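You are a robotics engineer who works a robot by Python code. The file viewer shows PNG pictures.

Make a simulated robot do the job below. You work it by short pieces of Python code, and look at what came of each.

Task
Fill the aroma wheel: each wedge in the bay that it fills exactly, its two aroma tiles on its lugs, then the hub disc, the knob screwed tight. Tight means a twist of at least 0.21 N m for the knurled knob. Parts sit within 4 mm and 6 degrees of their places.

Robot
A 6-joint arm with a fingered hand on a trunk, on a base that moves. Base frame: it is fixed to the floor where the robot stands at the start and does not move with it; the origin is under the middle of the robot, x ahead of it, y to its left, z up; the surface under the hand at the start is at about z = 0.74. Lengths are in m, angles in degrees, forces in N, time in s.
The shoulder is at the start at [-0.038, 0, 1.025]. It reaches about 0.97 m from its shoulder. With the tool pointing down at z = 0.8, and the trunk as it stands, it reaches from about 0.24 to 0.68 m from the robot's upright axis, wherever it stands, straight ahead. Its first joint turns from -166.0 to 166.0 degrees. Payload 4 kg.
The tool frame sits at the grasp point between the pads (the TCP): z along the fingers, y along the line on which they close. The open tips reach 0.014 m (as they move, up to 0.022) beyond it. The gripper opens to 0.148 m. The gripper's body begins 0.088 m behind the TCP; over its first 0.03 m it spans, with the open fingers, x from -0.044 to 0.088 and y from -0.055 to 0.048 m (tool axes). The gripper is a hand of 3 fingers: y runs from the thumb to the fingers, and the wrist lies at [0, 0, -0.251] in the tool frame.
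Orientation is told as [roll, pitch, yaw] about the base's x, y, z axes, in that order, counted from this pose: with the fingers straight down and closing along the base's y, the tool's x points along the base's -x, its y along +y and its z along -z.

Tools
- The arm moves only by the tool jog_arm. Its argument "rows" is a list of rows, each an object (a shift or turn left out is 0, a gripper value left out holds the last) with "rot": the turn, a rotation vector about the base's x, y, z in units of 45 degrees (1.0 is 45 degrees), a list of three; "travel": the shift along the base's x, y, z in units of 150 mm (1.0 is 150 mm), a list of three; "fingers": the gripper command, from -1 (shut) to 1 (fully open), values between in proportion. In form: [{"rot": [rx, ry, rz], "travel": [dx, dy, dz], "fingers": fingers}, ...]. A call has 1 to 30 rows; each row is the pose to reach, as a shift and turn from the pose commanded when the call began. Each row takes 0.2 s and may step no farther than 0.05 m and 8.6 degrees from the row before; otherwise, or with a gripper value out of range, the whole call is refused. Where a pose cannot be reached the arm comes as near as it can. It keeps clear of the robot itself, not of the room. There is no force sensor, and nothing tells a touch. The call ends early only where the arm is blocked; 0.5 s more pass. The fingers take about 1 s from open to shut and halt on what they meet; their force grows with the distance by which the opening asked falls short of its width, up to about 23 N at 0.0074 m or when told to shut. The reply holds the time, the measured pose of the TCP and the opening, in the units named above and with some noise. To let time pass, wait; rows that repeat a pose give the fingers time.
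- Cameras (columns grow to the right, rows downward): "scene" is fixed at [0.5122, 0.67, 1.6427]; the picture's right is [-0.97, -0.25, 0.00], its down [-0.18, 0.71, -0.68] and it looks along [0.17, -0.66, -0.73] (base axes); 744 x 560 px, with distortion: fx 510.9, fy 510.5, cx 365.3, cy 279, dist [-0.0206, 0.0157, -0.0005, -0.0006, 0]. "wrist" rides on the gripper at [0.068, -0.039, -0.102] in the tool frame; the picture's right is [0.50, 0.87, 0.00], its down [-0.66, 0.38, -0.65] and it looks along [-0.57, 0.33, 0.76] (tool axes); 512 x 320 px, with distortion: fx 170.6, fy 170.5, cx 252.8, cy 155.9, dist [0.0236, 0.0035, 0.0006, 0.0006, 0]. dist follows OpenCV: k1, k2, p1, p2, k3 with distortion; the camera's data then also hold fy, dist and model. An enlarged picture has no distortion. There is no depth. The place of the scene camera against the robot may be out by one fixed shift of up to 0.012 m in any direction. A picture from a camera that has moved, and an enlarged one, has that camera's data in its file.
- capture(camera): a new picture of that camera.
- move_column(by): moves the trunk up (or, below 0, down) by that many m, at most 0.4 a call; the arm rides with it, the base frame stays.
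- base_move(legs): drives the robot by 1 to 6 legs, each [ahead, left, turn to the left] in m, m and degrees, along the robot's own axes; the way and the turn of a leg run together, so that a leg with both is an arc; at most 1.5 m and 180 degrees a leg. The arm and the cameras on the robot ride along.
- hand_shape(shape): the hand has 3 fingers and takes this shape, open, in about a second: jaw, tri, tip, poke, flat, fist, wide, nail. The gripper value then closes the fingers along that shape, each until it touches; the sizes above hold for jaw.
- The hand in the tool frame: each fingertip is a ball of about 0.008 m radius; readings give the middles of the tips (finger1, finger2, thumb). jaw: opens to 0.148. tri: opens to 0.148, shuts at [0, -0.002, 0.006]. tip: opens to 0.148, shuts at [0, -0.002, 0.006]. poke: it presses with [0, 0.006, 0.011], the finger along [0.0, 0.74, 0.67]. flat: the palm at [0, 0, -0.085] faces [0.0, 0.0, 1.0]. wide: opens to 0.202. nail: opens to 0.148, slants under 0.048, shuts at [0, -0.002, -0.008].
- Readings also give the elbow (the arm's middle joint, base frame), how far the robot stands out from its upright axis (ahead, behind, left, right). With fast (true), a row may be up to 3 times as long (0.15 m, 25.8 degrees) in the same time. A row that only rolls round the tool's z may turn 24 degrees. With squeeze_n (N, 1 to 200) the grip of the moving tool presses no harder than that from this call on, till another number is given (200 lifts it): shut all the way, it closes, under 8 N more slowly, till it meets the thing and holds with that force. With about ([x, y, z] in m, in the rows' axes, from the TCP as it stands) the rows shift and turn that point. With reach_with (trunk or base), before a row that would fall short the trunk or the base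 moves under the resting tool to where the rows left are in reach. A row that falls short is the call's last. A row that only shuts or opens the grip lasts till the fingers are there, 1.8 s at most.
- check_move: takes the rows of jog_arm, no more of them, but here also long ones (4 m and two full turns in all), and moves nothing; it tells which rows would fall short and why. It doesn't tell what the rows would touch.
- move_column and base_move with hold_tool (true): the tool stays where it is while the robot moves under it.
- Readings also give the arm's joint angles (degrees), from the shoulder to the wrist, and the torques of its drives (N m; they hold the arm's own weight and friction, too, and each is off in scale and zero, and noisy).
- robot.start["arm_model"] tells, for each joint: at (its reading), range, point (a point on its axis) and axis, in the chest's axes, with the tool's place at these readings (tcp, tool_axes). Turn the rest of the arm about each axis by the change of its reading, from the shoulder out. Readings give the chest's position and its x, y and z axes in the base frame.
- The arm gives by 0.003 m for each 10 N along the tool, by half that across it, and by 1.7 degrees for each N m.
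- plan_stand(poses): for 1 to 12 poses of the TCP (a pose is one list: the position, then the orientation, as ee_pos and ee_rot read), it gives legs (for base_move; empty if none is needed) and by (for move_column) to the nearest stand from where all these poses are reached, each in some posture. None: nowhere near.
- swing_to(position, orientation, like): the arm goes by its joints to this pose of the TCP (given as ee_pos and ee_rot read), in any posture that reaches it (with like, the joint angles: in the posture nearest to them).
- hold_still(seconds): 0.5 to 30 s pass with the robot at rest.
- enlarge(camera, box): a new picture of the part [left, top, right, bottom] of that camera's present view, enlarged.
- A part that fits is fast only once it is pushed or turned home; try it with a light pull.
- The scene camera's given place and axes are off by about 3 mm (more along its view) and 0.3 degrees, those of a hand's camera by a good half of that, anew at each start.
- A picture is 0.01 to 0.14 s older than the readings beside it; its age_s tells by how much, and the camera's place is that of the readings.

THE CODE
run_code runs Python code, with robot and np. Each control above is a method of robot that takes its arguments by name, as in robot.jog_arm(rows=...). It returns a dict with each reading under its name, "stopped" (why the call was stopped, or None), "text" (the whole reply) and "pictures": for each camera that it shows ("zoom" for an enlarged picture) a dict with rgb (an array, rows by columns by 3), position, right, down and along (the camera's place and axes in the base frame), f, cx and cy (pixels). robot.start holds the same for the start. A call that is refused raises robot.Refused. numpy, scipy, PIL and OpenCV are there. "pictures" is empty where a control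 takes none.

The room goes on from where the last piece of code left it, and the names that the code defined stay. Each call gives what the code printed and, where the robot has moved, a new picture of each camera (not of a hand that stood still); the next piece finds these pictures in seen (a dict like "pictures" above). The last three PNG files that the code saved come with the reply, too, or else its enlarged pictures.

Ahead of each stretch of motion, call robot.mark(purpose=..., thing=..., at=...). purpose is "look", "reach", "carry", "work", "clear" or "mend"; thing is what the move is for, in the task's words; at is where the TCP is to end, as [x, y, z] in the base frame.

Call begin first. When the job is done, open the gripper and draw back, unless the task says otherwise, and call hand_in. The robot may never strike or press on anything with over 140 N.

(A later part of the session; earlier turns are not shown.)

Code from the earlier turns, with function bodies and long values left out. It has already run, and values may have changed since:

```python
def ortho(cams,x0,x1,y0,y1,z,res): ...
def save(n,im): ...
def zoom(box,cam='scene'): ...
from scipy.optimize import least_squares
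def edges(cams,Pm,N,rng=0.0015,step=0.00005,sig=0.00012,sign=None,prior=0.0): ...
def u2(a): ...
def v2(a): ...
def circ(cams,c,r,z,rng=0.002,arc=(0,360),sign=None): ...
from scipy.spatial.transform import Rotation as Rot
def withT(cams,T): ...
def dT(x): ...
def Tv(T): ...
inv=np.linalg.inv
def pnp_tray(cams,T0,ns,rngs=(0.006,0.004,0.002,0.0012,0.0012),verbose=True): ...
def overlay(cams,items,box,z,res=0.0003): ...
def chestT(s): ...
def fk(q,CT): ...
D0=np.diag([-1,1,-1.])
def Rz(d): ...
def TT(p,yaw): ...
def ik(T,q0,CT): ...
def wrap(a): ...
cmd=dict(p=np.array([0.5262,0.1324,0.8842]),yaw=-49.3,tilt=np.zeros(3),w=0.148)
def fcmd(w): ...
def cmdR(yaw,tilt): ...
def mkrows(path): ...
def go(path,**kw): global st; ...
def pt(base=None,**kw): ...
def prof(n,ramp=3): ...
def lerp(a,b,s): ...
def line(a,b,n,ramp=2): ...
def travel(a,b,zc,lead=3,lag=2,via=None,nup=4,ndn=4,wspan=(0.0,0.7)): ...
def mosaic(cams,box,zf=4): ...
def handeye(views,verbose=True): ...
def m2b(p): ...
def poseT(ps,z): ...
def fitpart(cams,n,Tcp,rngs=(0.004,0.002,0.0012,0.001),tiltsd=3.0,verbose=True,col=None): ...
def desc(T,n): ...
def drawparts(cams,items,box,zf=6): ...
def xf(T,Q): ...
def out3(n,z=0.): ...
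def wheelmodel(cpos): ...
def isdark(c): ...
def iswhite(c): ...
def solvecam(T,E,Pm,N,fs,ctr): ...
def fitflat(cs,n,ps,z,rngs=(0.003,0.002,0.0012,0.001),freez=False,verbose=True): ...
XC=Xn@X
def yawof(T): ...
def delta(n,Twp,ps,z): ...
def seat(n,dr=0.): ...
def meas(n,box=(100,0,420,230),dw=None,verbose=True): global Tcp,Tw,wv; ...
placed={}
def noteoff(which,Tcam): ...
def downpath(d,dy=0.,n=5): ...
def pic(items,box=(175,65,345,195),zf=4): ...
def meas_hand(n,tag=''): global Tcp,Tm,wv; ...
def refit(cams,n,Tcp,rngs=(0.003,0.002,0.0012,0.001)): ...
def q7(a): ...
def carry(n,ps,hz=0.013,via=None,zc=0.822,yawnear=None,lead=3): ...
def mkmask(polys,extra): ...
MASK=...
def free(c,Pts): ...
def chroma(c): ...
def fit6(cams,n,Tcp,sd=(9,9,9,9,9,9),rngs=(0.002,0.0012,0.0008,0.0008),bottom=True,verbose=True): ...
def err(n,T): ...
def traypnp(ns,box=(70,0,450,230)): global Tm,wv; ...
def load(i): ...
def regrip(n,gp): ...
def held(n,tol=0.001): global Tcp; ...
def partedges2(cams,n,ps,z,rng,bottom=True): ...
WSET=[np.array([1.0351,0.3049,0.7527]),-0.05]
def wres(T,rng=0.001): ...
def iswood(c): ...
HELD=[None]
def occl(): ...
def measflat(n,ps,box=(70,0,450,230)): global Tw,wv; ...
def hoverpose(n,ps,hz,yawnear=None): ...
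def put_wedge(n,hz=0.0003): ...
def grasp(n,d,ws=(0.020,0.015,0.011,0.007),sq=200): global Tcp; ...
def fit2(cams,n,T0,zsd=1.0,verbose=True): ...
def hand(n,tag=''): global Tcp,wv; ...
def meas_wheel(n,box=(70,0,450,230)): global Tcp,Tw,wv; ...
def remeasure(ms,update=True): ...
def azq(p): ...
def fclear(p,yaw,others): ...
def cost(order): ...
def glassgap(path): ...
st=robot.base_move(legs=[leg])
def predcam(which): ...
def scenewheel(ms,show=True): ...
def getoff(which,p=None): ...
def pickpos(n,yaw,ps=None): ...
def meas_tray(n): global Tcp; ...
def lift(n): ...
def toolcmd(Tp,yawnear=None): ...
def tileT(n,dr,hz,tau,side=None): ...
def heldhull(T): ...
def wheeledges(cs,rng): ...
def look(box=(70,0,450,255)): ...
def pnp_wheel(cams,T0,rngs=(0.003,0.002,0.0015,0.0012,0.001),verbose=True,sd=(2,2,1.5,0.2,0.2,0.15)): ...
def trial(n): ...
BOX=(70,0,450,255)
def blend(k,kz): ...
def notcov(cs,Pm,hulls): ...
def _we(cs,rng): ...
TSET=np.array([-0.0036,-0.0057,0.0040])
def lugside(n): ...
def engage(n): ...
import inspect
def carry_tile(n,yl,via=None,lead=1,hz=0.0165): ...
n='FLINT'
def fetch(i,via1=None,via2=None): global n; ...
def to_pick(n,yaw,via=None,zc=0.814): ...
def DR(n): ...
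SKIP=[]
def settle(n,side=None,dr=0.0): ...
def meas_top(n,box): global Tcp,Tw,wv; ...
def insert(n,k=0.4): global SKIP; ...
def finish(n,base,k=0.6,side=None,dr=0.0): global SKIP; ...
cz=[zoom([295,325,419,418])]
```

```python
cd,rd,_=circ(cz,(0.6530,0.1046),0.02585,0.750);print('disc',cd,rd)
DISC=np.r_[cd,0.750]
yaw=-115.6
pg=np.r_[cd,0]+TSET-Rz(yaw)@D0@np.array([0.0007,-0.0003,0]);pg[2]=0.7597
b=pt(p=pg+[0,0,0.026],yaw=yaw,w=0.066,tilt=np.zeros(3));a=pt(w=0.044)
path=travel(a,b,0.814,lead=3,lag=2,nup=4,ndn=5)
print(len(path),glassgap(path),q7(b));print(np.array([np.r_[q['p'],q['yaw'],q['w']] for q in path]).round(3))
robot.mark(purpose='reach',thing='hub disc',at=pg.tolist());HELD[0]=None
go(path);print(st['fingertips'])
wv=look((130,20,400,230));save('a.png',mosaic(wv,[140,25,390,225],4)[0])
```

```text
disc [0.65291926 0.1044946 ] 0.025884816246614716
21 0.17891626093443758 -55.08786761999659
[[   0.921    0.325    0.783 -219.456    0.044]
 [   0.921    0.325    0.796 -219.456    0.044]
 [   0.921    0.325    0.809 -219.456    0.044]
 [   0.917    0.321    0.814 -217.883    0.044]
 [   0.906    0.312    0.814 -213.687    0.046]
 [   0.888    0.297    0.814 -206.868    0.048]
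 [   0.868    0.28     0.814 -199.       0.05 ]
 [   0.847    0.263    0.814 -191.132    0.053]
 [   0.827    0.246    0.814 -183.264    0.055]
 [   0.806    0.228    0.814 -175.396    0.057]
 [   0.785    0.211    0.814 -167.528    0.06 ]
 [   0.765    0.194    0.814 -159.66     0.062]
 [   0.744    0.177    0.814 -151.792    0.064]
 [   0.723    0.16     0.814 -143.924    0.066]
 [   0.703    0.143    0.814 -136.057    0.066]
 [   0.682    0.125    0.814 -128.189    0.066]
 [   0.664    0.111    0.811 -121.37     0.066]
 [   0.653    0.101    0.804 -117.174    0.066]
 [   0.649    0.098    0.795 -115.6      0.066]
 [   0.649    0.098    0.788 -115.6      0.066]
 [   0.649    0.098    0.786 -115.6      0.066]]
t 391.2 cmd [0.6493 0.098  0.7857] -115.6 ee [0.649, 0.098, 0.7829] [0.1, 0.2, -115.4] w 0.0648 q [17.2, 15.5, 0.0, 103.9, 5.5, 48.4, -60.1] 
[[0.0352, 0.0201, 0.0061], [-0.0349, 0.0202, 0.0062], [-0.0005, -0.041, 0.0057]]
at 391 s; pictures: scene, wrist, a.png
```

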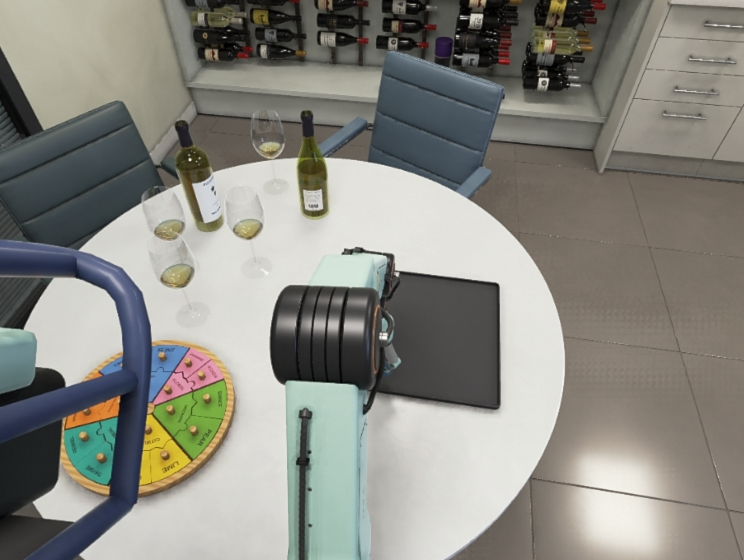

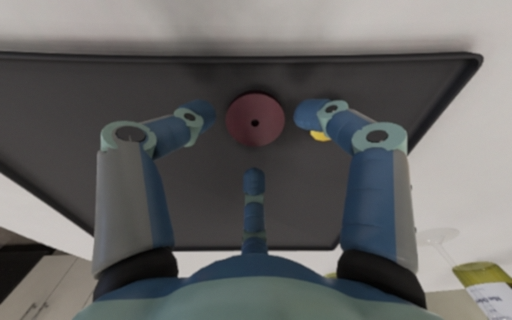

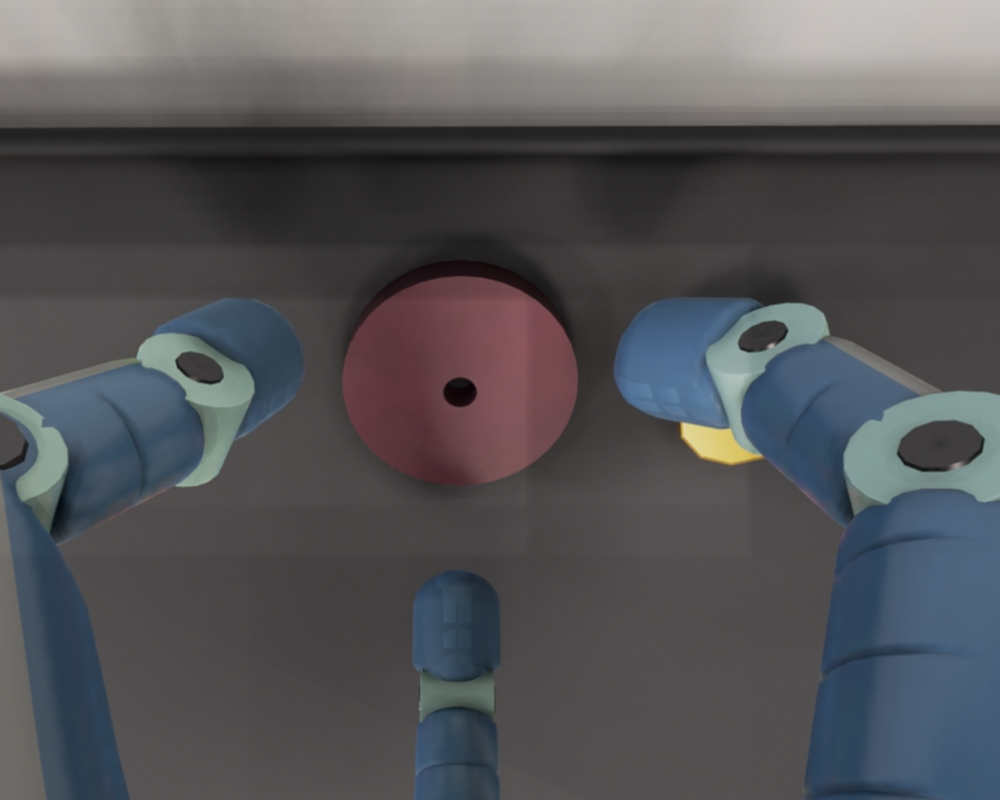

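```python
res=scenewheel(list(placed));import shutil;shutil.copy('a.png','w.png')
def cyledges(cs,R,rh,H,rng,bottom=True,skip=None,thr=12,poly=None):
    cp=cs[0]['position'];out=[]
    def ring(r,z,step,sel=None,pl=None):
        a=np.radians(np.arange(0,360,step)+step/2);N=u2(a);P=r*N+[0,0,z]
        if pl is not None:
            k=np.round((a-pl-np.pi/12)/(np.pi/6));an=pl+np.pi/12+k*np.pi/6;keep=abs(a-an)<np.radians(10.5)
            P=(r*np.cos(np.pi/12)/np.cos(a-an))[:,None]*N+[0,0,z];N=u2(an);P,N=P[keep],N[keep]
        if sel is not None: k=sel(P,N);P,N=P[k],N[k]
        if skip is not None: k=~skip(P);P,N=P[k],N[k]
        E,s,ok=edges(cs,P,N,rng,prior=0.7);ok&=s>thr
        return E[ok],P[ok],N[ok]
    out.append(ring(R,0,3.,pl=poly));out.append(ring(rh,0,12.))
    if bottom: out.append(ring(R,-H,3.,lambda P,N:((cp-P)*N).sum(1)/np.linalg.norm((cp-P)[:,:2],axis=1)>0.45,pl=poly))
    K=np.concatenate([np.full(len(o[0]),i) for i,o in enumerate(out)])
    return [np.vstack([o[i] for o in out]) for i in range(3)]+[K]
def cylfit(cams,T0,R,rh,H,sd=(9,9,9,.01,.01,.001),rngs=(0.003,0.002,0.0012,0.0008),bottom=True,skip=None,poly=None,freeH=0.01,thr=12,verbose=True):
    x=np.zeros(8);sc_=np.array([.001,.001,.001,.01745,.01745,.01745]);TX=lambda x:T0@dT(x[:6]*sc_);sd=np.r_[sd,freeH,0.5]
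    for rng in rngs:
        T=inv(TX(x));Tt=XC@TX(x)
        E,Pm,N,K=cyledges(withT(cams,T),R,rh+x[7]*1e-3,H+x[6]*1e-3,rng,bottom,None if skip is None else (lambda P:skip(xf(Tt,P))),thr,poly)
        Pm=Pm-N*(x[7]*1e-3*(K==1))[:,None];rc=(E-T[:3,3])@T[:3,:3];fs=rng*120
        def rr(x):
            Tn=inv(TX(x));d=rc@Tn[:3,:3].T;z=-(H+x[6]*1e-3)*(K==2);q=Tn[:3,3]+d*((z-Tn[2,3])/d[:,2])[:,None]
            return ((q-Pm)[:,:2]*N[:,:2]).sum(1)*1000-x[7]*(K==1),q
        def f(x):
            r=rr(x)[0];return np.r_[np.sign(r)*fs*np.sqrt(np.log1p((r/fs)**2)),0.25*x/sd]
        r=least_squares(f,x);x=r.x
    e,q=rr(x);s=np.sqrt(np.diag(inv(r.jac.T@r.jac)))*0.25;cylfit.last=(q,e,K)
    if verbose: print('x',x.round(2),'sd',s.round(2),'pts',[int((K==k).sum()) for k in range(3)],'med',np.median(abs(e)).round(3),'p80',np.percentile(abs(e),80).round(2))
    return TX(x)
def tooldesc(T):
    M=XC@T;return 'top centre in tool mm',(M[:3,3]*1000).round(2),'axis deg',np.degrees(M[:2,2]).round(2)
RD,HD,RHOLE=0.0259,0.008,0.0037
T0=inv(predcam('tray'))@dT(np.r_[DISC,0,0,0]);print(tooldesc(T0))
wv=[zoom([204,86,306,150],'wrist')]
Td=cylfit(wv,T0,RD,RHOLE,HD,freeH=2);print(tooldesc(Td));pic([xf(Td,cylfit.last[0])],(204,86,306,150),8)
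Td2=cylfit(wv,Td,RD,RHOLE,HD,sd=(9,9,9,5,5,.001),freeH=2);print(tooldesc(Td2))
from PIL import Image
Image.open('w.png').save('b.png')
```

```text
wheel moved mm [ 0.05 -0.01] 144
ORCHARD 242 radial,side [-0.2  -0.39] yaw -0.04 med 0.07
MINERAL 119 radial,side [-0.64 -0.46] yaw -0.12 med 0.03
CITRUS 117 radial,side [0.11 0.19] yaw -0.32 med 0.03
STONE FRUIT 63 radial,side [-1.26  0.06] yaw -0.07 med 0.02
FLORAL 199 radial,side [-1.28 -0.44] yaw 0.07 med 0.03
HERBAL 100 radial,side [-0.67  0.17] yaw 0.02 med 0.03
APRICOT 114 radial,side [-1.46  0.28] yaw 0.11 med 0.03
FENNEL 240 radial,side [ 0.57 -0.43] yaw -0.12 med 0.04
PEACH 30 radial,side [ 0.77 -0.78] yaw -0.17 med 0.01
ACACIA 202 radial,side [ 0.86 -0.77] yaw 0.02 med 0.04
CHALK not seen
JASMINE 192 radial,side [0.95 0.12] yaw 0.4 med 0.03
FLINT 183 radial,side [-0.13 -0.79] yaw -0.12 med 0.03
QUINCE 240 radial,side [ 0.73 -0.85] yaw 0.63 med 0.07
THYME 170 radial,side [ 0.2  -0.87] yaw 0.01 med 0.03
LEMON 84 radial,side [ 0.53 -0.27] yaw 0.02 med 0.01
LIME 217 radial,side [ 0.84 -0.67] yaw 0.24 med 0.07
PEAR 251 radial,side [ 0.48 -0.74] yaw 0.03 med 0.09
('top centre in tool mm', array([ 0.7, -0.3, 31.7]), 'axis deg', array([ 0., -0.]))
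x [ 1.02  0.83  1.21 -0.    0.    0.   -7.87  0.  ] sd [0.03 0.08 0.13 0.01 0.01 0.   0.19 0.05] pts [120, 30, 30] med 0.029 p80 0.05
('top centre in tool mm', array([ 1.89,  0.27, 30.49]), 'axis deg', array([0., 0.]))
x [ 0.02 -0.03 -0.07 -0.16  0.28  0.   -7.9   0.  ] sd [0.03 0.11 0.21 0.25 0.23 0.   0.19 0.05] pts [120, 30, 30] med 0.021 p80 0.04
('top centre in tool mm', array([ 1.86,  0.3 , 30.57]), 'axis deg', array([0.27, 0.19]))
at 391 s; pictures: w.png, a.png, b.png
```

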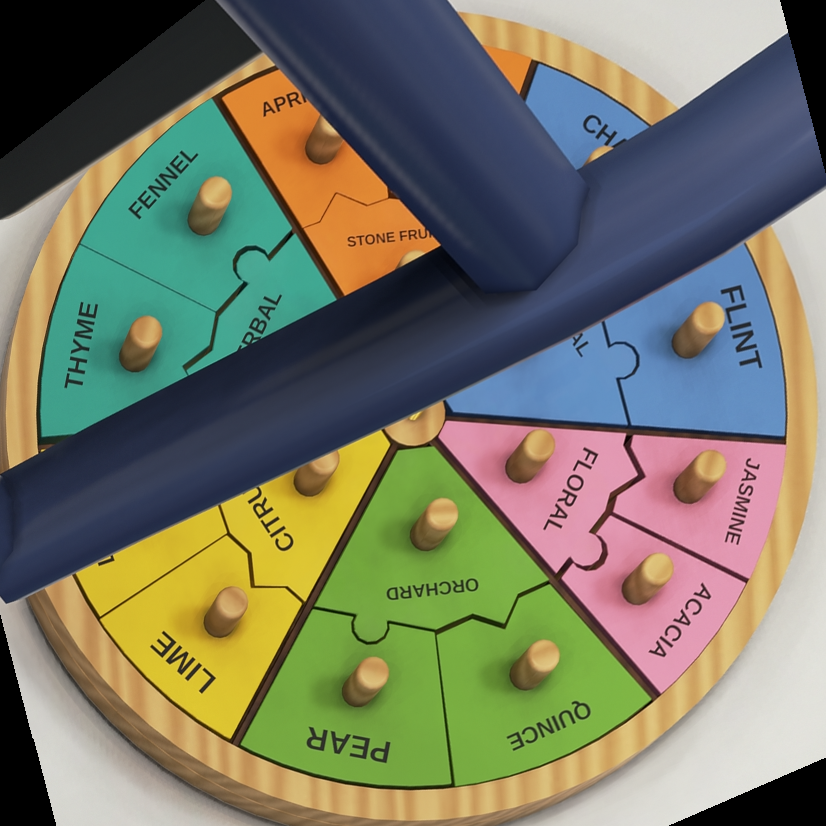

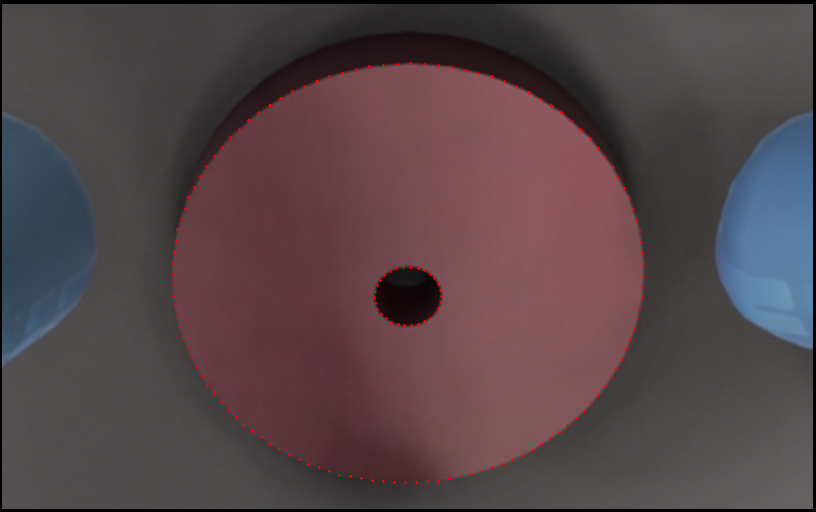

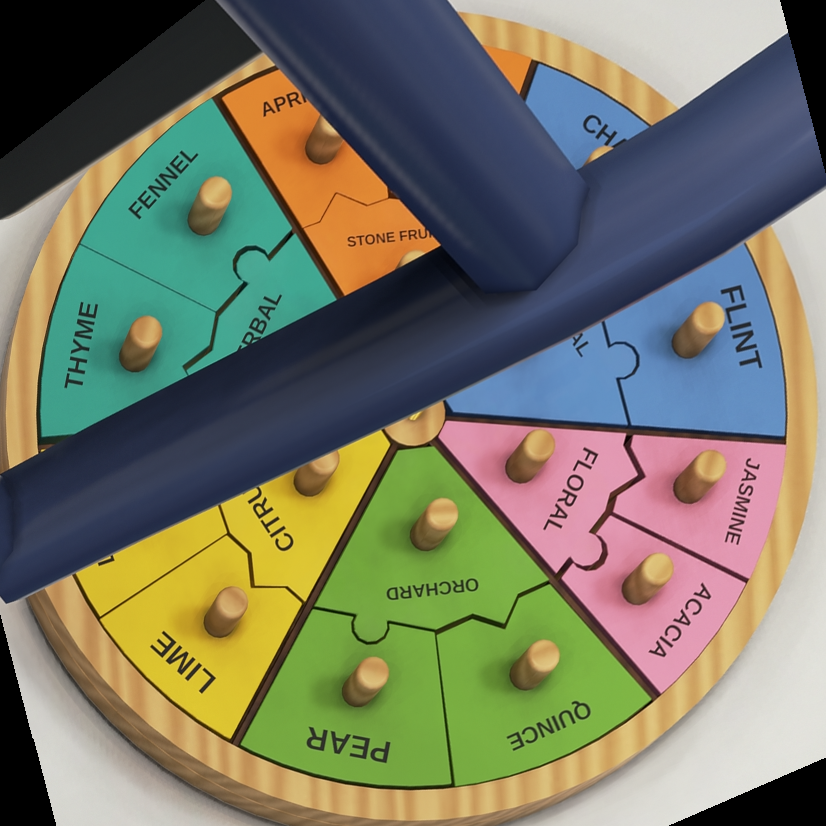

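```python
Td=cylfit(wv,Td,RD,RHOLE,HD,rngs=(0.0008,0.0006,0.0005),freeH=2,thr=2);print(tooldesc(Td));pic([xf(Td,cylfit.last[0])],(204,86,306,150),8)
wv2=[zoom([204,86,306,150],'wrist')];T_=cylfit(wv2,Td,RD,RHOLE,HD,rngs=(0.0008,0.0006,0.0005),freeH=2,thr=2);print(tooldesc(T_))
```

```text
x [-0.    0.02  0.02 -0.    0.   -0.    0.71  0.  ] sd [0.03 0.09 0.15 0.01 0.01 0.   0.22 0.05] pts [120, 30, 30] med 0.026 p80 0.05
('top centre in tool mm', array([ 1.9 ,  0.26, 30.47]), 'axis deg', array([0., 0.]))
x [-0.    0.01  0.02 -0.    0.   -0.    0.71  0.  ] sd [0.03 0.09 0.15 0.01 0.01 0.   0.22 0.05] pts [120, 30, 30] med 0.027 p80 0.05
('top centre in tool mm', array([ 1.91,  0.25, 30.46]), 'axis deg', array([0., 0.]))
at 391 s; pictures: a.png
```

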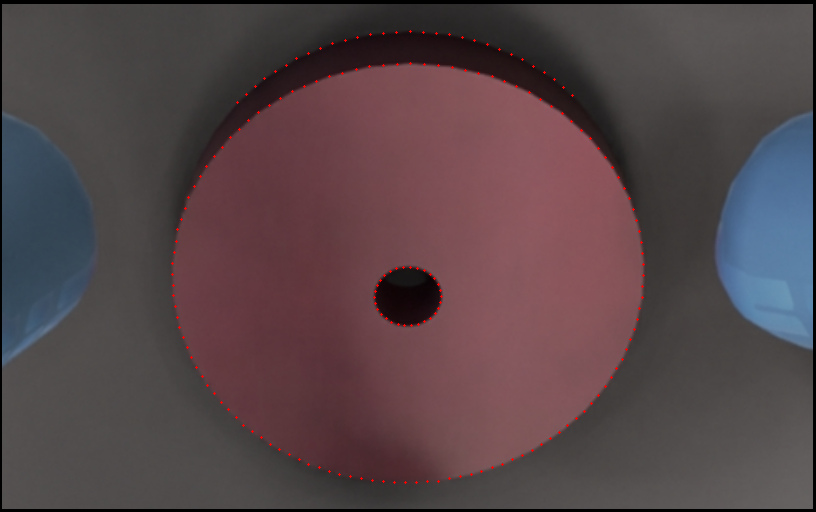

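```python
HD=0.009;RD=0.026
M=XC@Td;d=Rz(cmd['yaw'])@D0@np.r_[0.7*(M[:2,3]-[0.0007,-0.0003]),0];d[2]=-0.026;print(d)
path=downpath(d,0,5);go(path+[pt(path[-1],w=w) for w in (0.060,0.0555,0.0515,0.0475)],squeeze_n=200);print(st['fingertips'])
def fingerskip(rtip,half=0.0115):
    def sk(P):
        m=np.zeros(len(P),bool)
        for a in (30,150,270):
            u=v2(np.radians(a));m|=(P[:,:2]@u>rtip-0.012)&(abs(P[:,:2]@[-u[1],u[0]])<half)
        return m
    return sk
M0=XC@Td;M0[:3,3]=[0.0007,-0.0003,0.0048];T0=inv(XC)@M0
wv=look((195,95,315,190));Td=cylfit(wv,T0,RD,RHOLE,HD,sd=(9,9,9,2,2,.001),bottom=False,skip=fingerskip(0.034));print(tooldesc(Td))
pic([xf(Td,cylfit.last[0])],(170,90,340,215),5)
```

```text
[ 0.00071635  0.00058984 -0.026     ]
t 394.0 cmd [0.65   0.0986 0.7597] -115.6 ee [0.6492, 0.0987, 0.7584] [0.1, 0.2, -115.4] w 0.052 q [16.8, 17.8, 0.0, 105.1, 5.7, 44.8, -60.0] 
[[0.0255, 0.0148, 0.0038], [-0.0263, 0.0162, 0.0033], [0.0002, -0.0317, 0.0044]]
x [-0.88 -0.37 -0.79 -0.18  0.27 -0.    0.    0.  ] sd [0.05 0.19 0.27 0.34 0.25 0.   0.01 0.05] pts [67, 30, 0] med 0.015 p80 0.03
('top centre in tool mm', array([-0.01, -0.94,  5.59]), 'axis deg', array([0.28, 0.17]))
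at 394 s; pictures: scene, wrist, a.png
```

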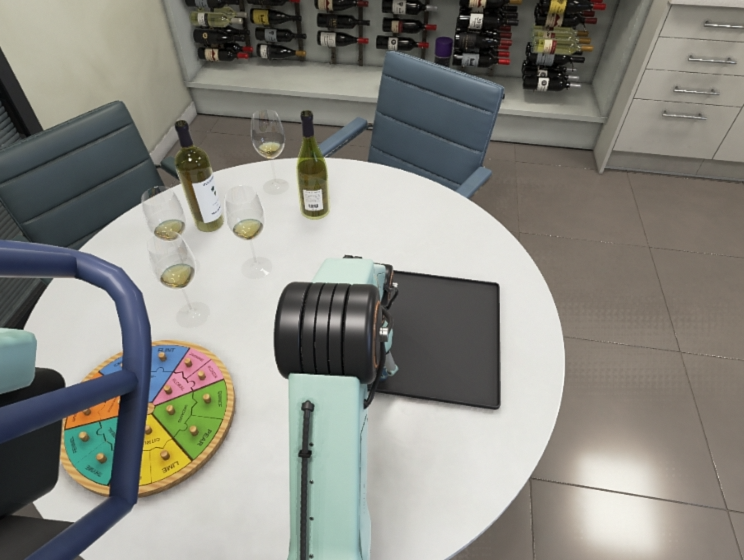

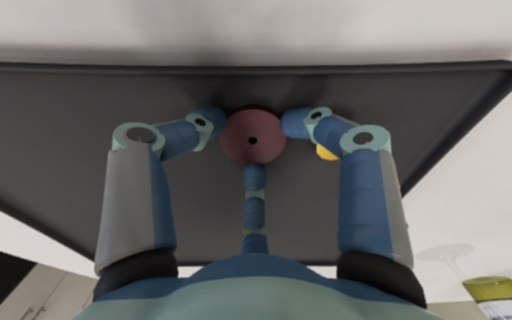

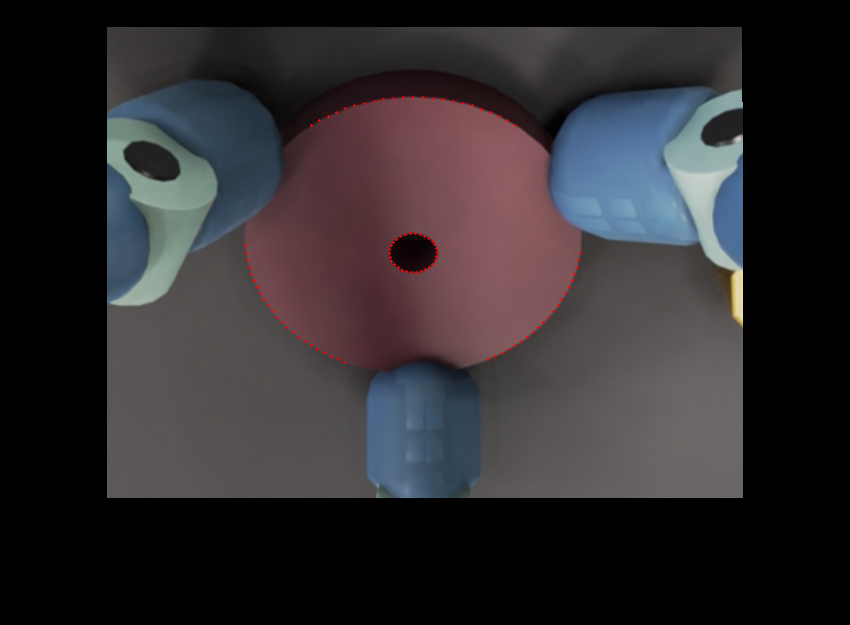

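```python
robot.mark(purpose='carry',thing='hub disc',at=(WSET[0]+[0,0,0.0245]).tolist())
a=pt();go(line(a,pt(p=a['p']+[0,0,0.006]),4));print(st['fingertips'])
def meas_disc(show=True):
    global wv,Td
    wv=[zoom([200,98,306,164],'wrist'),zoom([200,112,306,178],'wrist')]
    Td=cylfit(wv,Td,RD,RHOLE,HD,sd=(9,9,9,2,2,.001),bottom=False,skip=fingerskip(0.034));print(tooldesc(Td))
    if show: pic([xf(Td,cylfit.last[0])],(200,98,306,178),7)
meas_disc()
```

```text
t 395.1 cmd [0.65   0.0986 0.7657] -115.6 ee [0.6482, 0.0991, 0.7652] [0.1, 0.2, -115.4] w 0.0517 q [17.0, 17.2, 0.0, 104.8, 5.7, 45.7, -60.1] 
[[0.0255, 0.0148, 0.0038], [-0.0278, 0.0156, 0.0045], [-0.0003, -0.0326, 0.0045]]
x [-0.    0.01 -0.31  0.73  0.38  0.    0.    0.02] sd [0.05 0.19 0.26 0.32 0.25 0.   0.01 0.05] pts [67, 30, 0] med 0.017 p80 0.03
('top centre in tool mm', array([-0.  , -0.95,  5.9 ]), 'axis deg', array([-0.21,  0.82]))
at 395 s; pictures: scene, wrist, a.png
```

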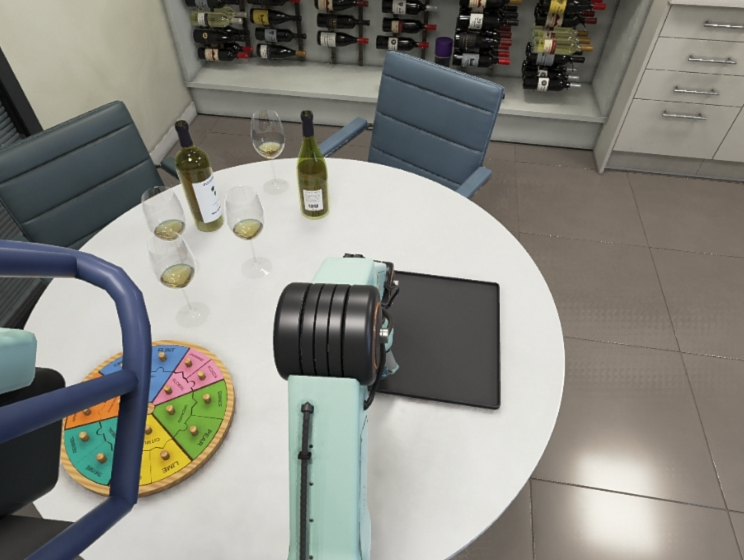

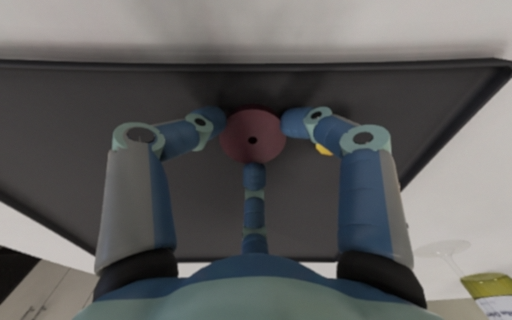

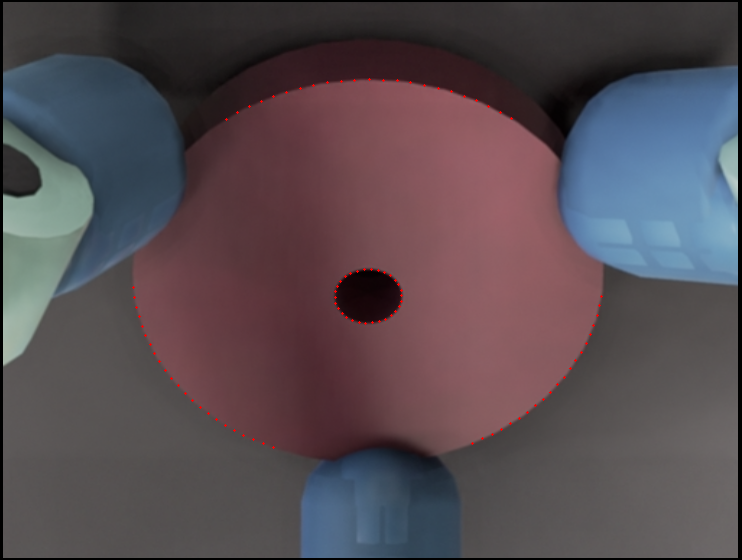

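```python
import time
time.sleep(1.5);meas_disc();r=robot.capture(camera='wrist');print(r['text'][:600])
```

```text
x [-0.    0.02  0.02  0.04 -0.    0.   -0.    0.02] sd [0.05 0.19 0.26 0.33 0.25 0.   0.01 0.05] pts [67, 30, 0] med 0.014 p80 0.03
('top centre in tool mm', array([ 0.01, -0.96,  5.88]), 'axis deg', array([-0.25,  0.83]))
taken
at 395 s; pictures: a.png
```

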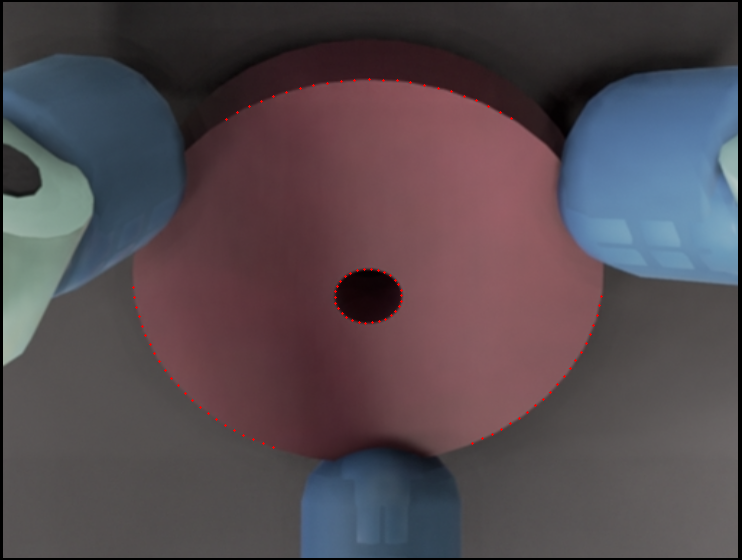

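```python
RD=0.02587;meas_disc(False)
def holdcmd(Th,H,xy,zb,yaw,level=True):
    """command that puts the held round part's underside centre at (xy, zb) of the wheel frame, its axis upright"""
    M=XC@Th;o,oy=getoff('wheel');R=Rz(yaw-oy)@D0;ax=R@M[:3,2];rv=np.cross(ax,[0,0,1.]) if level else np.zeros(3)
    R=Rot.from_rotvec(rv).as_matrix()@R
    return pt(p=np.r_[xy,zb]-R@xf(M,np.array([0,0,-H]))+o,yaw=yaw,tilt=np.degrees(rv))
print(WSET);WSET[0]=np.array([1.0352,0.3042,0.7547])
b=holdcmd(Td,HD,(0,0),0.0365,-115.6);path=travel(pt(),b,0.812,lead=3,lag=2,nup=5,ndn=4)
print(b,len(path),glassgap(path));print(np.array([q['p'] for q in path]).round(4))
go(path);meas_disc(False)
HELD[0]=None;wv=look((30,0,480,255));save('a.png',mosaic(wv,[30,0,480,255],2.5)[0])
```

```text
x [-0.03  0.4   0.54 -0.01  0.    0.    0.   -0.  ] sd [0.05 0.2  0.27 0.34 0.25 0.   0.01 0.05] pts [67, 30, 0] med 0.016 p80 0.03
('top centre in tool mm', array([ 0.35, -1.15,  5.34]), 'axis deg', array([-0.24,  0.83]))
[array([1.03535004, 0.30390453, 0.75464778]), -0.08]
{'p': array([1.03602462, 0.30343895, 0.80555469]), 'yaw': -115.6, 'tilt': array([-0.57740848, -0.64841804,  0.        ]), 'w': np.float64(0.0475)} 18 0.12453337458684081
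[[0.65   0.0986 0.77  ]
 [0.65   0.0986 0.7816]
 [0.65   0.0986 0.7961]
 [0.6576 0.1026 0.8077]
 [0.6778 0.1133 0.812 ]
 [0.7106 0.1308 0.812 ]
 [0.7484 0.1508 0.812 ]
 [0.7862 0.1709 0.812 ]
 [0.8241 0.191  0.812 ]
 [0.8619 0.2111 0.812 ]
 [0.8998 0.2312 0.812 ]
 [0.9376 0.2512 0.812 ]
 [0.9755 0.2713 0.812 ]
 [1.0083 0.2887 0.812 ]
 [1.0285 0.2994 0.8111]
 [1.036  0.3034 0.8088]
 [1.036  0.3034 0.8064]
 [1.036  0.3034 0.8056]]
t 399.1 cmd [1.036  0.3034 0.8056] -115.6 ee [1.0353, 0.304, 0.8021] [1.2, -0.3, -115.5] w 0.0472 q [-36.7, 21.7, 0.0, 92.3, -9.7, 54.7, 2.0] 
x [-0.91  5.97  6.56 -1.82  0.73 -0.    0.   -0.35] sd [0.19 0.51 0.76 0.84 0.65 0.   0.01 0.18] pts [48, 20, 0] med 0.262 p80 0.69
('top centre in tool mm', array([ 5.33, -4.43, -1.29]), 'axis deg', array([1.71, 0.71]))
at 399 s; pictures: scene, wrist, a.png
```

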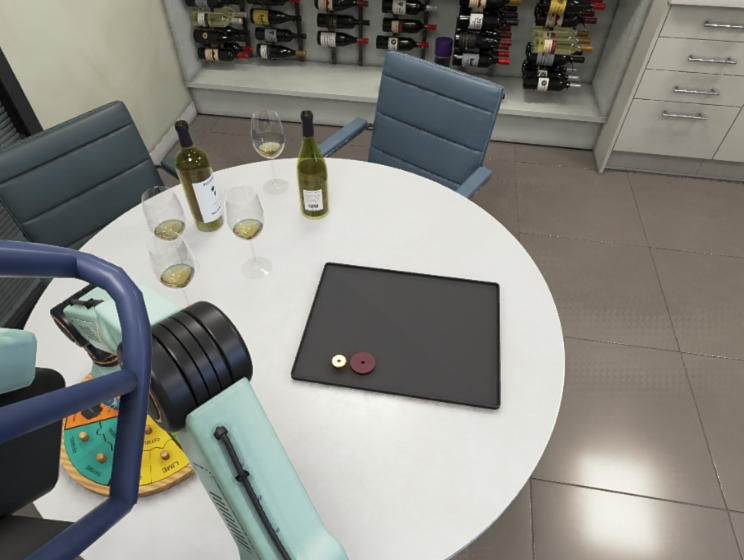

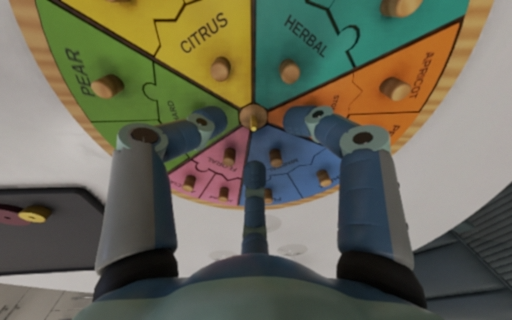

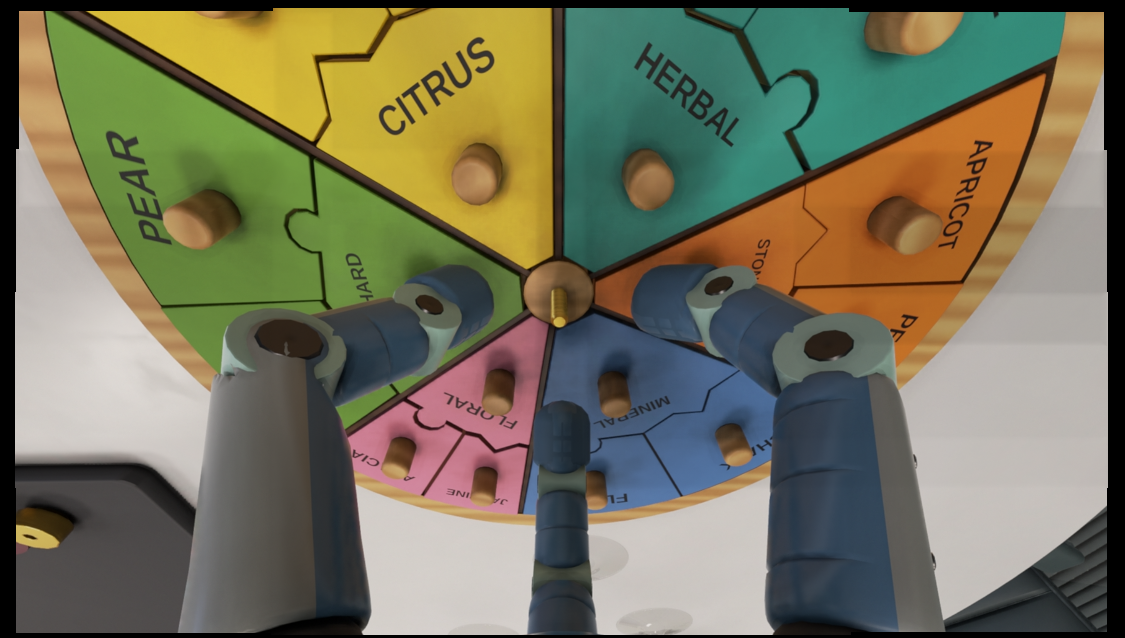

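```python
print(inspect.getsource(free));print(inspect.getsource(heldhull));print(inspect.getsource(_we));print(type(MASK),getattr(MASK,'shape',None))
Tw,_=pnp_wheel(wv,predcam('wheel'));noteoff('wheel',Tw)
wz=[zoom([212,96,297,149],'wrist')];cs=withT(wz,Tw)
for z in (0.008,0.009,0.010,0.011): print('hub',z,circ(cs,(0,0),0.013,z,0.001,arc=(-40,220)))
for z in (0.028,0.029,0.030,0.031): print('stud',z,circ(cs,(0,0),0.003,z,0.001))
save('a.png',mosaic(wz,[230,98,280,142],14)[0])
cz=[zoom([295,325,419,418])]
cd,rd,_=circ(cz,(0.6655,0.0955),0.02585,0.751,0.004);print('disc',cd,rd)
ck,rk,_=circ(cz,(0.715,0.108),0.0148,0.754,0.002);print('knob',ck,rk)
save('b.png',ortho(cz,0.58,0.78,0.02,0.18,0.751,0.00025))
```

```text
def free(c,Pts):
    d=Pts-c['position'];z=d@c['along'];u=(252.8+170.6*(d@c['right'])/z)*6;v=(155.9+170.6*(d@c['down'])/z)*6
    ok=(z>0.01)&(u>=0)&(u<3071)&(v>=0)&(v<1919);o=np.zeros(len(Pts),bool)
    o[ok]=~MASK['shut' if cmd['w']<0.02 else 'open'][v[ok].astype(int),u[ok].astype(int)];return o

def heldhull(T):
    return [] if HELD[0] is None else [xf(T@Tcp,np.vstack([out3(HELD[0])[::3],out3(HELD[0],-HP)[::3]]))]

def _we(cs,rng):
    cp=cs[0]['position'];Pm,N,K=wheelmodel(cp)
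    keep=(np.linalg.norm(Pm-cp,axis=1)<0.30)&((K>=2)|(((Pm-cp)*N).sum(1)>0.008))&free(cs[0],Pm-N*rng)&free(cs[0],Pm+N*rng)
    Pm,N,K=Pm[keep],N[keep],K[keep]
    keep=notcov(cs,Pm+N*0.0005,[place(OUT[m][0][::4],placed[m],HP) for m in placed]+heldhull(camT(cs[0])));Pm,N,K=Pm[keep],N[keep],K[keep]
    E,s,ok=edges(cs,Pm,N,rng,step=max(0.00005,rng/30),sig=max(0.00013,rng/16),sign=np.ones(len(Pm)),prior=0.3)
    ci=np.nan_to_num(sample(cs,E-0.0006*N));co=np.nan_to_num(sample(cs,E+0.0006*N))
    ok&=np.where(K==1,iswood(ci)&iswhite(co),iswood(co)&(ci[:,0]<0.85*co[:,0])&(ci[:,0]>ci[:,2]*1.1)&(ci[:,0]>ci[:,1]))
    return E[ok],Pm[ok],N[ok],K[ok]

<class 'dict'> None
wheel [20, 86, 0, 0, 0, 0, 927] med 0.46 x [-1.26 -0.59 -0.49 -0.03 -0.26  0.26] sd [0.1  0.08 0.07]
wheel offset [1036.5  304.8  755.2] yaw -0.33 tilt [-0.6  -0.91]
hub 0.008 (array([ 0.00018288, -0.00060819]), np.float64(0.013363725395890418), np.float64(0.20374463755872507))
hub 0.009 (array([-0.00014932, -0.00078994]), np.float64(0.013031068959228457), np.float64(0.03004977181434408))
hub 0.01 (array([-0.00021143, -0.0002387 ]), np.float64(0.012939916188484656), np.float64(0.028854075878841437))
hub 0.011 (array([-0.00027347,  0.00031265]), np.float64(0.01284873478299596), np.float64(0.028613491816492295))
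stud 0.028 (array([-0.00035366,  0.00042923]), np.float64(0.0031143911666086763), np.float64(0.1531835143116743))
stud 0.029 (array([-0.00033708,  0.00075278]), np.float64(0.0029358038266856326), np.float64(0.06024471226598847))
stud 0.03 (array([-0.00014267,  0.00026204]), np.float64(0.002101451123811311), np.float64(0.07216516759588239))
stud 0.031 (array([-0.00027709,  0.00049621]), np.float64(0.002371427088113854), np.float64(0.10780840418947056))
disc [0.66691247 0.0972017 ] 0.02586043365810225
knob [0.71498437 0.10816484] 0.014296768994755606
at 399 s; pictures: a.png, b.png
```

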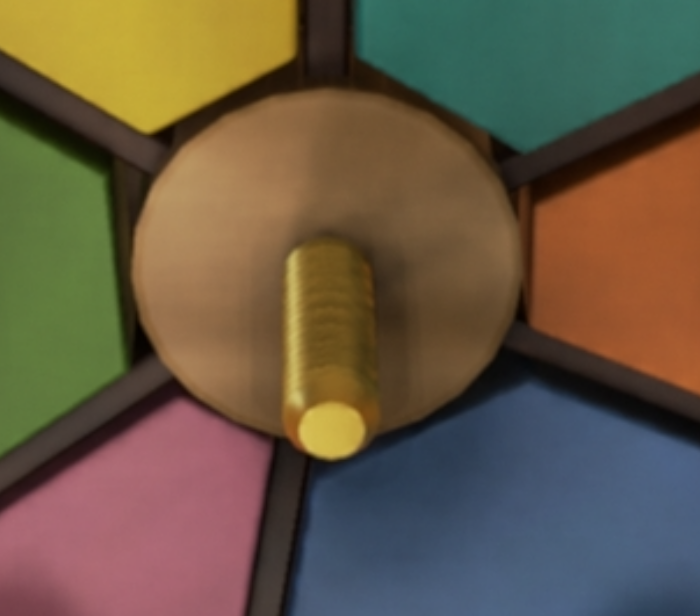

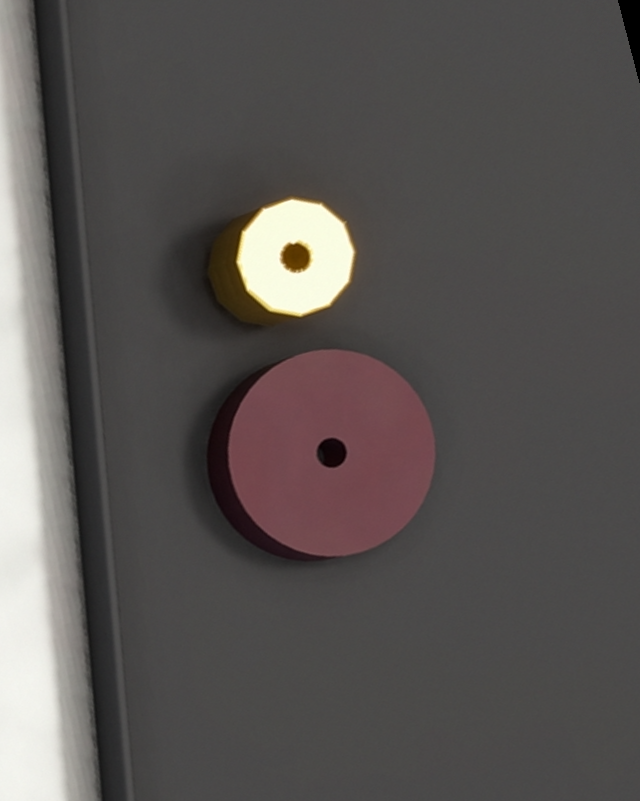

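```python
STUD=np.array([-0.00018,-0.00022]);DISC=np.r_[cd,0.751];yaw=-85.
TS2=TSET+[0.0003,0.0003,0]
pg=np.r_[cd,0]+TS2-Rz(yaw)@D0@np.array([0.0005,-0.0007,0]);pg[2]=0.7597
b=pt(p=pg+[0,0,0.026],yaw=yaw,w=0.066,tilt=np.zeros(3))
path=travel(pt(),b,0.810,lead=0,lag=2,nup=2,ndn=5)
print(len(path),glassgap(path),q7(b));print(np.array([np.r_[q['p'],q['yaw'],q['w']] for q in path]).round(3))
robot.mark(purpose='mend',thing='hub disc',at=pg.tolist());HELD[0]=None
go(path);print(st['fingertips'])
T0=inv(predcam('tray'))@dT(np.r_[DISC,0,0,0]);print(tooldesc(T0))
wv=[zoom([204,86,306,150],'wrist')]
Td=cylfit(wv,T0,RD,RHOLE,HD,bottom=False,sd=(9,9,9,.3,.3,.001));print(tooldesc(Td));pic([xf(Td,cylfit.last[0])],(204,86,306,150),8)
```

```text
15 0.12254398295258116 -84.10974806311344
[[   1.029    0.299    0.808 -115.       0.048]
 [   1.009    0.288    0.81  -113.4      0.049]
 [   0.978    0.27     0.81  -110.8      0.052]
 [   0.941    0.249    0.81  -107.8      0.054]
 [   0.905    0.229    0.81  -104.8      0.057]
 [   0.868    0.208    0.81  -101.8      0.059]
 [   0.832    0.187    0.81   -98.8      0.062]
 [   0.796    0.166    0.81   -95.8      0.065]
 [   0.759    0.145    0.81   -92.8      0.066]
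 [   0.723    0.125    0.81   -89.8      0.066]
 [   0.691    0.107    0.808  -87.2      0.066]
 [   0.672    0.096    0.802  -85.6      0.066]
 [   0.664    0.091    0.794  -85.       0.066]
 [   0.664    0.091    0.788  -85.       0.066]
 [   0.664    0.091    0.786  -85.       0.066]]
t 402.5 cmd [0.6644 0.0914 0.7857] -85.0 ee [0.6645, 0.0913, 0.7854] [0.2, 0.3, -84.9] w 0.0654 q [15.4, 16.6, 0.0, 101.5, 5.0, 49.6, -88.5] 
[[0.0353, 0.02, 0.0056], [-0.0351, 0.0202, 0.0053], [-0.0003, -0.0406, 0.0062]]
('top centre in tool mm', array([ 0.23, -1.02, 30.7 ]), 'axis deg', array([0., 0.]))
x [ 0.08  1.2  -0.63 -0.18  0.15  0.    0.   -0.01] sd [0.06 0.09 0.19 0.2  0.2  0.   0.01 0.05] pts [120, 30, 0] med 0.024 p80 0.05
('top centre in tool mm', array([ 1.42, -0.84, 31.33]), 'axis deg', array([0.17, 0.17]))
at 403 s; pictures: scene, wrist, a.png
```

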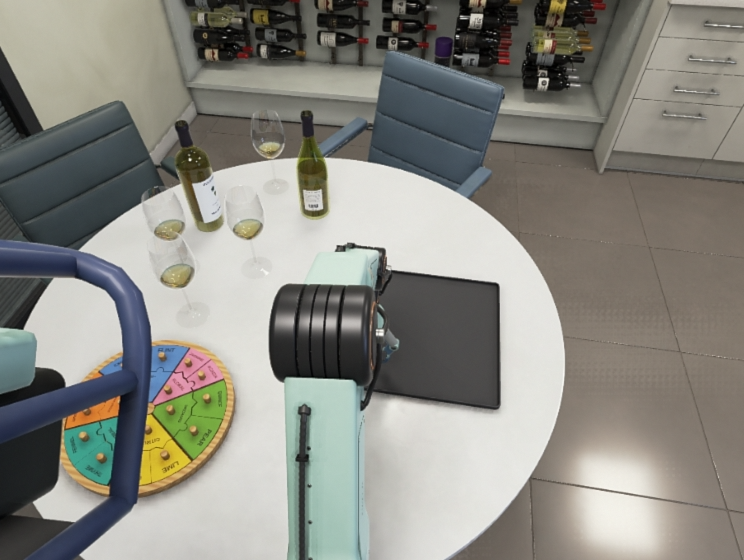

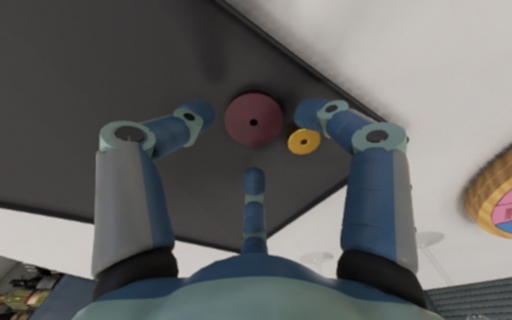

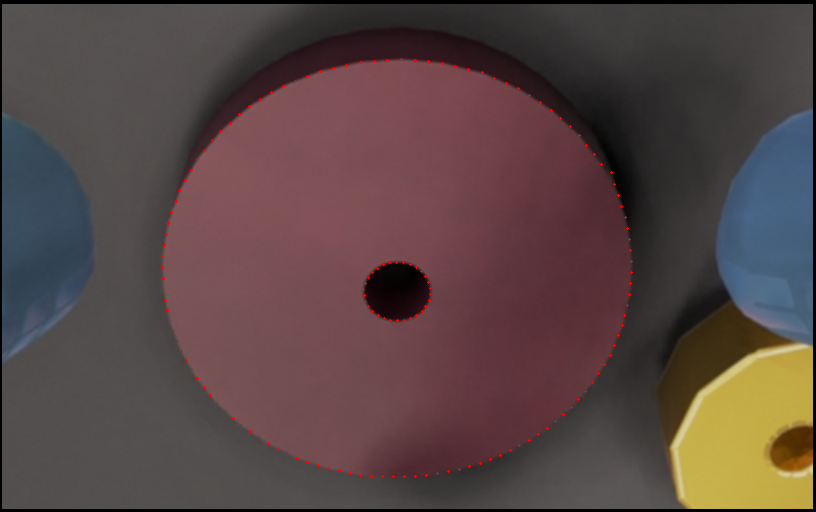

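```python
Tm=dT(np.r_[DISC,0,0,0])@inv(Td)
wk=[zoom([262,114,347,167],'wrist')];save('b.png',np.clip(mosaic(wk,[280,116,330,166],12)[0]*1.2,0,255).astype(np.uint8))
M=XC@Td;d=Rz(cmd['yaw'])@D0@np.r_[0.7*(M[:2,3]-[0.0005,-0.0008]),0];d[2]=-0.0263;print(d)
path=downpath(d,0,5);e=path[-1]
go(path+[pt(e,w=w,p=e['p']-[0,0,z]) for w,z in ((0.060,0.0012),(0.055,0.0024),(0.050,0.0034),(0.045,0.004))]);print(st['fingertips'],st['joint torques'] if 'joint torques' in st else st.keys())
M0=XC@Td;M0[:3,3]=[0.0005,-0.0008,0.0025];Td=inv(XC)@M0
meas_disc()
```

```text
[-0.00008211  0.00064113 -0.0263    ]
t 404.5 cmd [0.6643 0.092  0.7554] -85.0 ee [0.6653, 0.0919, 0.7569] [0.1, 0.1, -84.8] w 0.0531 q [15.1, 18.9, 0.0, 103.2, 4.8, 45.5, -88.2] 
[[0.0252, 0.015, 0.0037], [-0.0258, 0.0134, 0.0037], [0.0, -0.0318, 0.0041]] [-0.24, -14.25, 0.27, -2.86, 0.33, 0.39, -0.04]
x [-1.22  0.29 -1.19 -0.01 -0.13 -0.    0.   -0.01] sd [0.11 0.16 0.27 0.3  0.28 0.   0.01 0.05] pts [69, 30, 0] med 0.017 p80 0.03
('top centre in tool mm', array([ 0.89, -1.99,  3.69]), 'axis deg', array([0.19, 0.04]))
at 405 s; pictures: scene, wrist, b.png, a.png
```

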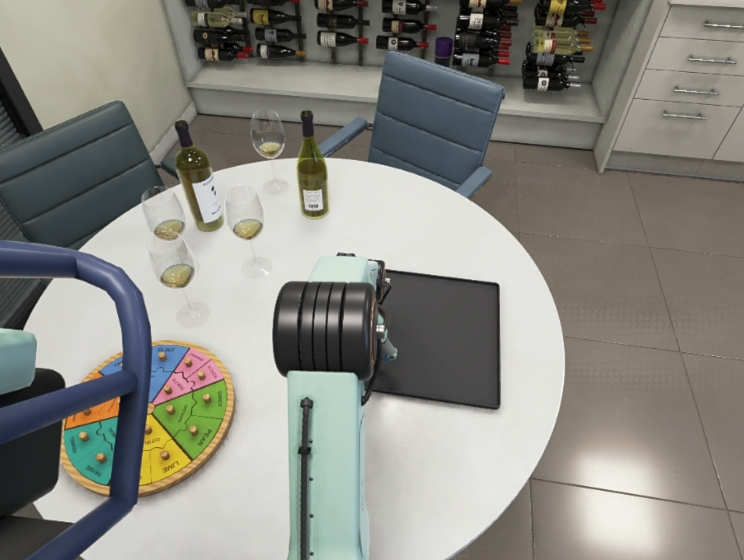

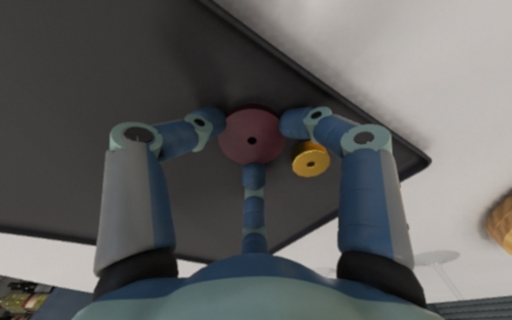

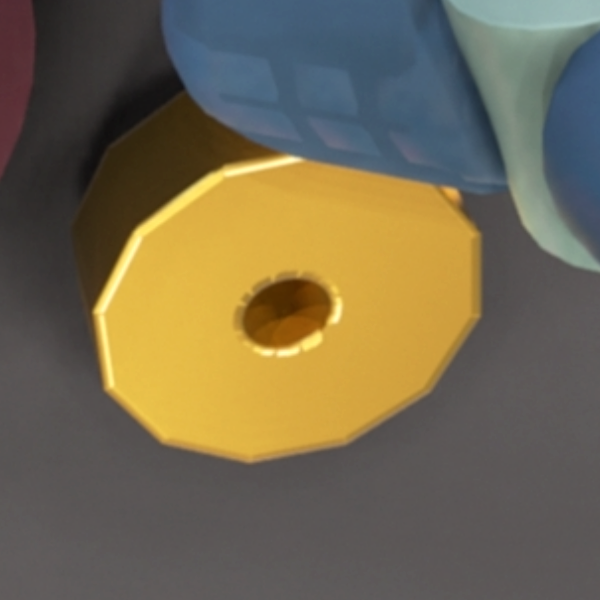

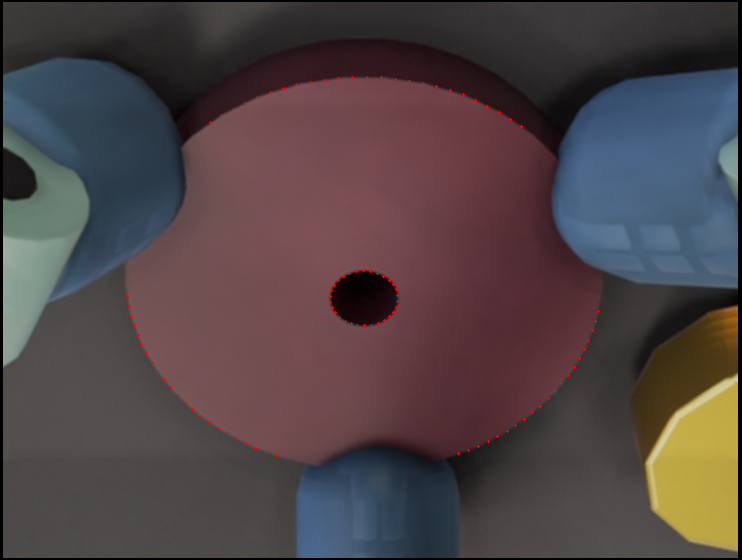

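```python
a=pt();go(line(a,pt(p=a['p']+[0,0,0.009]),5));print(st['fingertips'],st['joint torques']);meas_disc()
st=robot.hold_still(seconds=1.5);print(st['grip_width'],st['fingertips']);meas_disc()
```

```text
t 406.0 cmd [0.6643 0.092  0.7644] -85.0 ee [0.6641, 0.0915, 0.7631] [0.3, 0.2, -84.9] w 0.0504 q [15.3, 18.5, 0.0, 102.7, 5.2, 46.6, -88.6] 
[[0.0229, 0.0137, 0.0046], [-0.0243, 0.0163, 0.0035], [0.0003, -0.0308, 0.0044]] [1.38, -18.23, 0.75, -5.34, -0.15, 0.01, -0.04]
x [ 1.45  1.29 -1.98 -7.31  3.5  -0.    0.    0.  ] sd [0.12 0.16 0.28 0.38 0.3  0.   0.01 0.05] pts [72, 30, 0] med 0.02 p80 0.05
('top centre in tool mm', array([ 2.04, -0.43,  5.67]), 'axis deg', array([7.12, 4.18]))
0.0491 [[0.0229, 0.0137, 0.0046], [-0.0238, 0.0119, 0.0031], [-0.0005, -0.0299, 0.0043]]
x [-1.91  0.94 -0.28 -1.52  0.83  0.   -0.    0.  ] sd [0.12 0.12 0.28 0.35 0.28 0.   0.01 0.05] pts [83, 30, 0] med 0.015 p80 0.03
('top centre in tool mm', array([ 3.11, -2.27,  5.96]), 'axis deg', array([8.54, 5.13]))
at 407 s; pictures: scene, wrist, a.png
```

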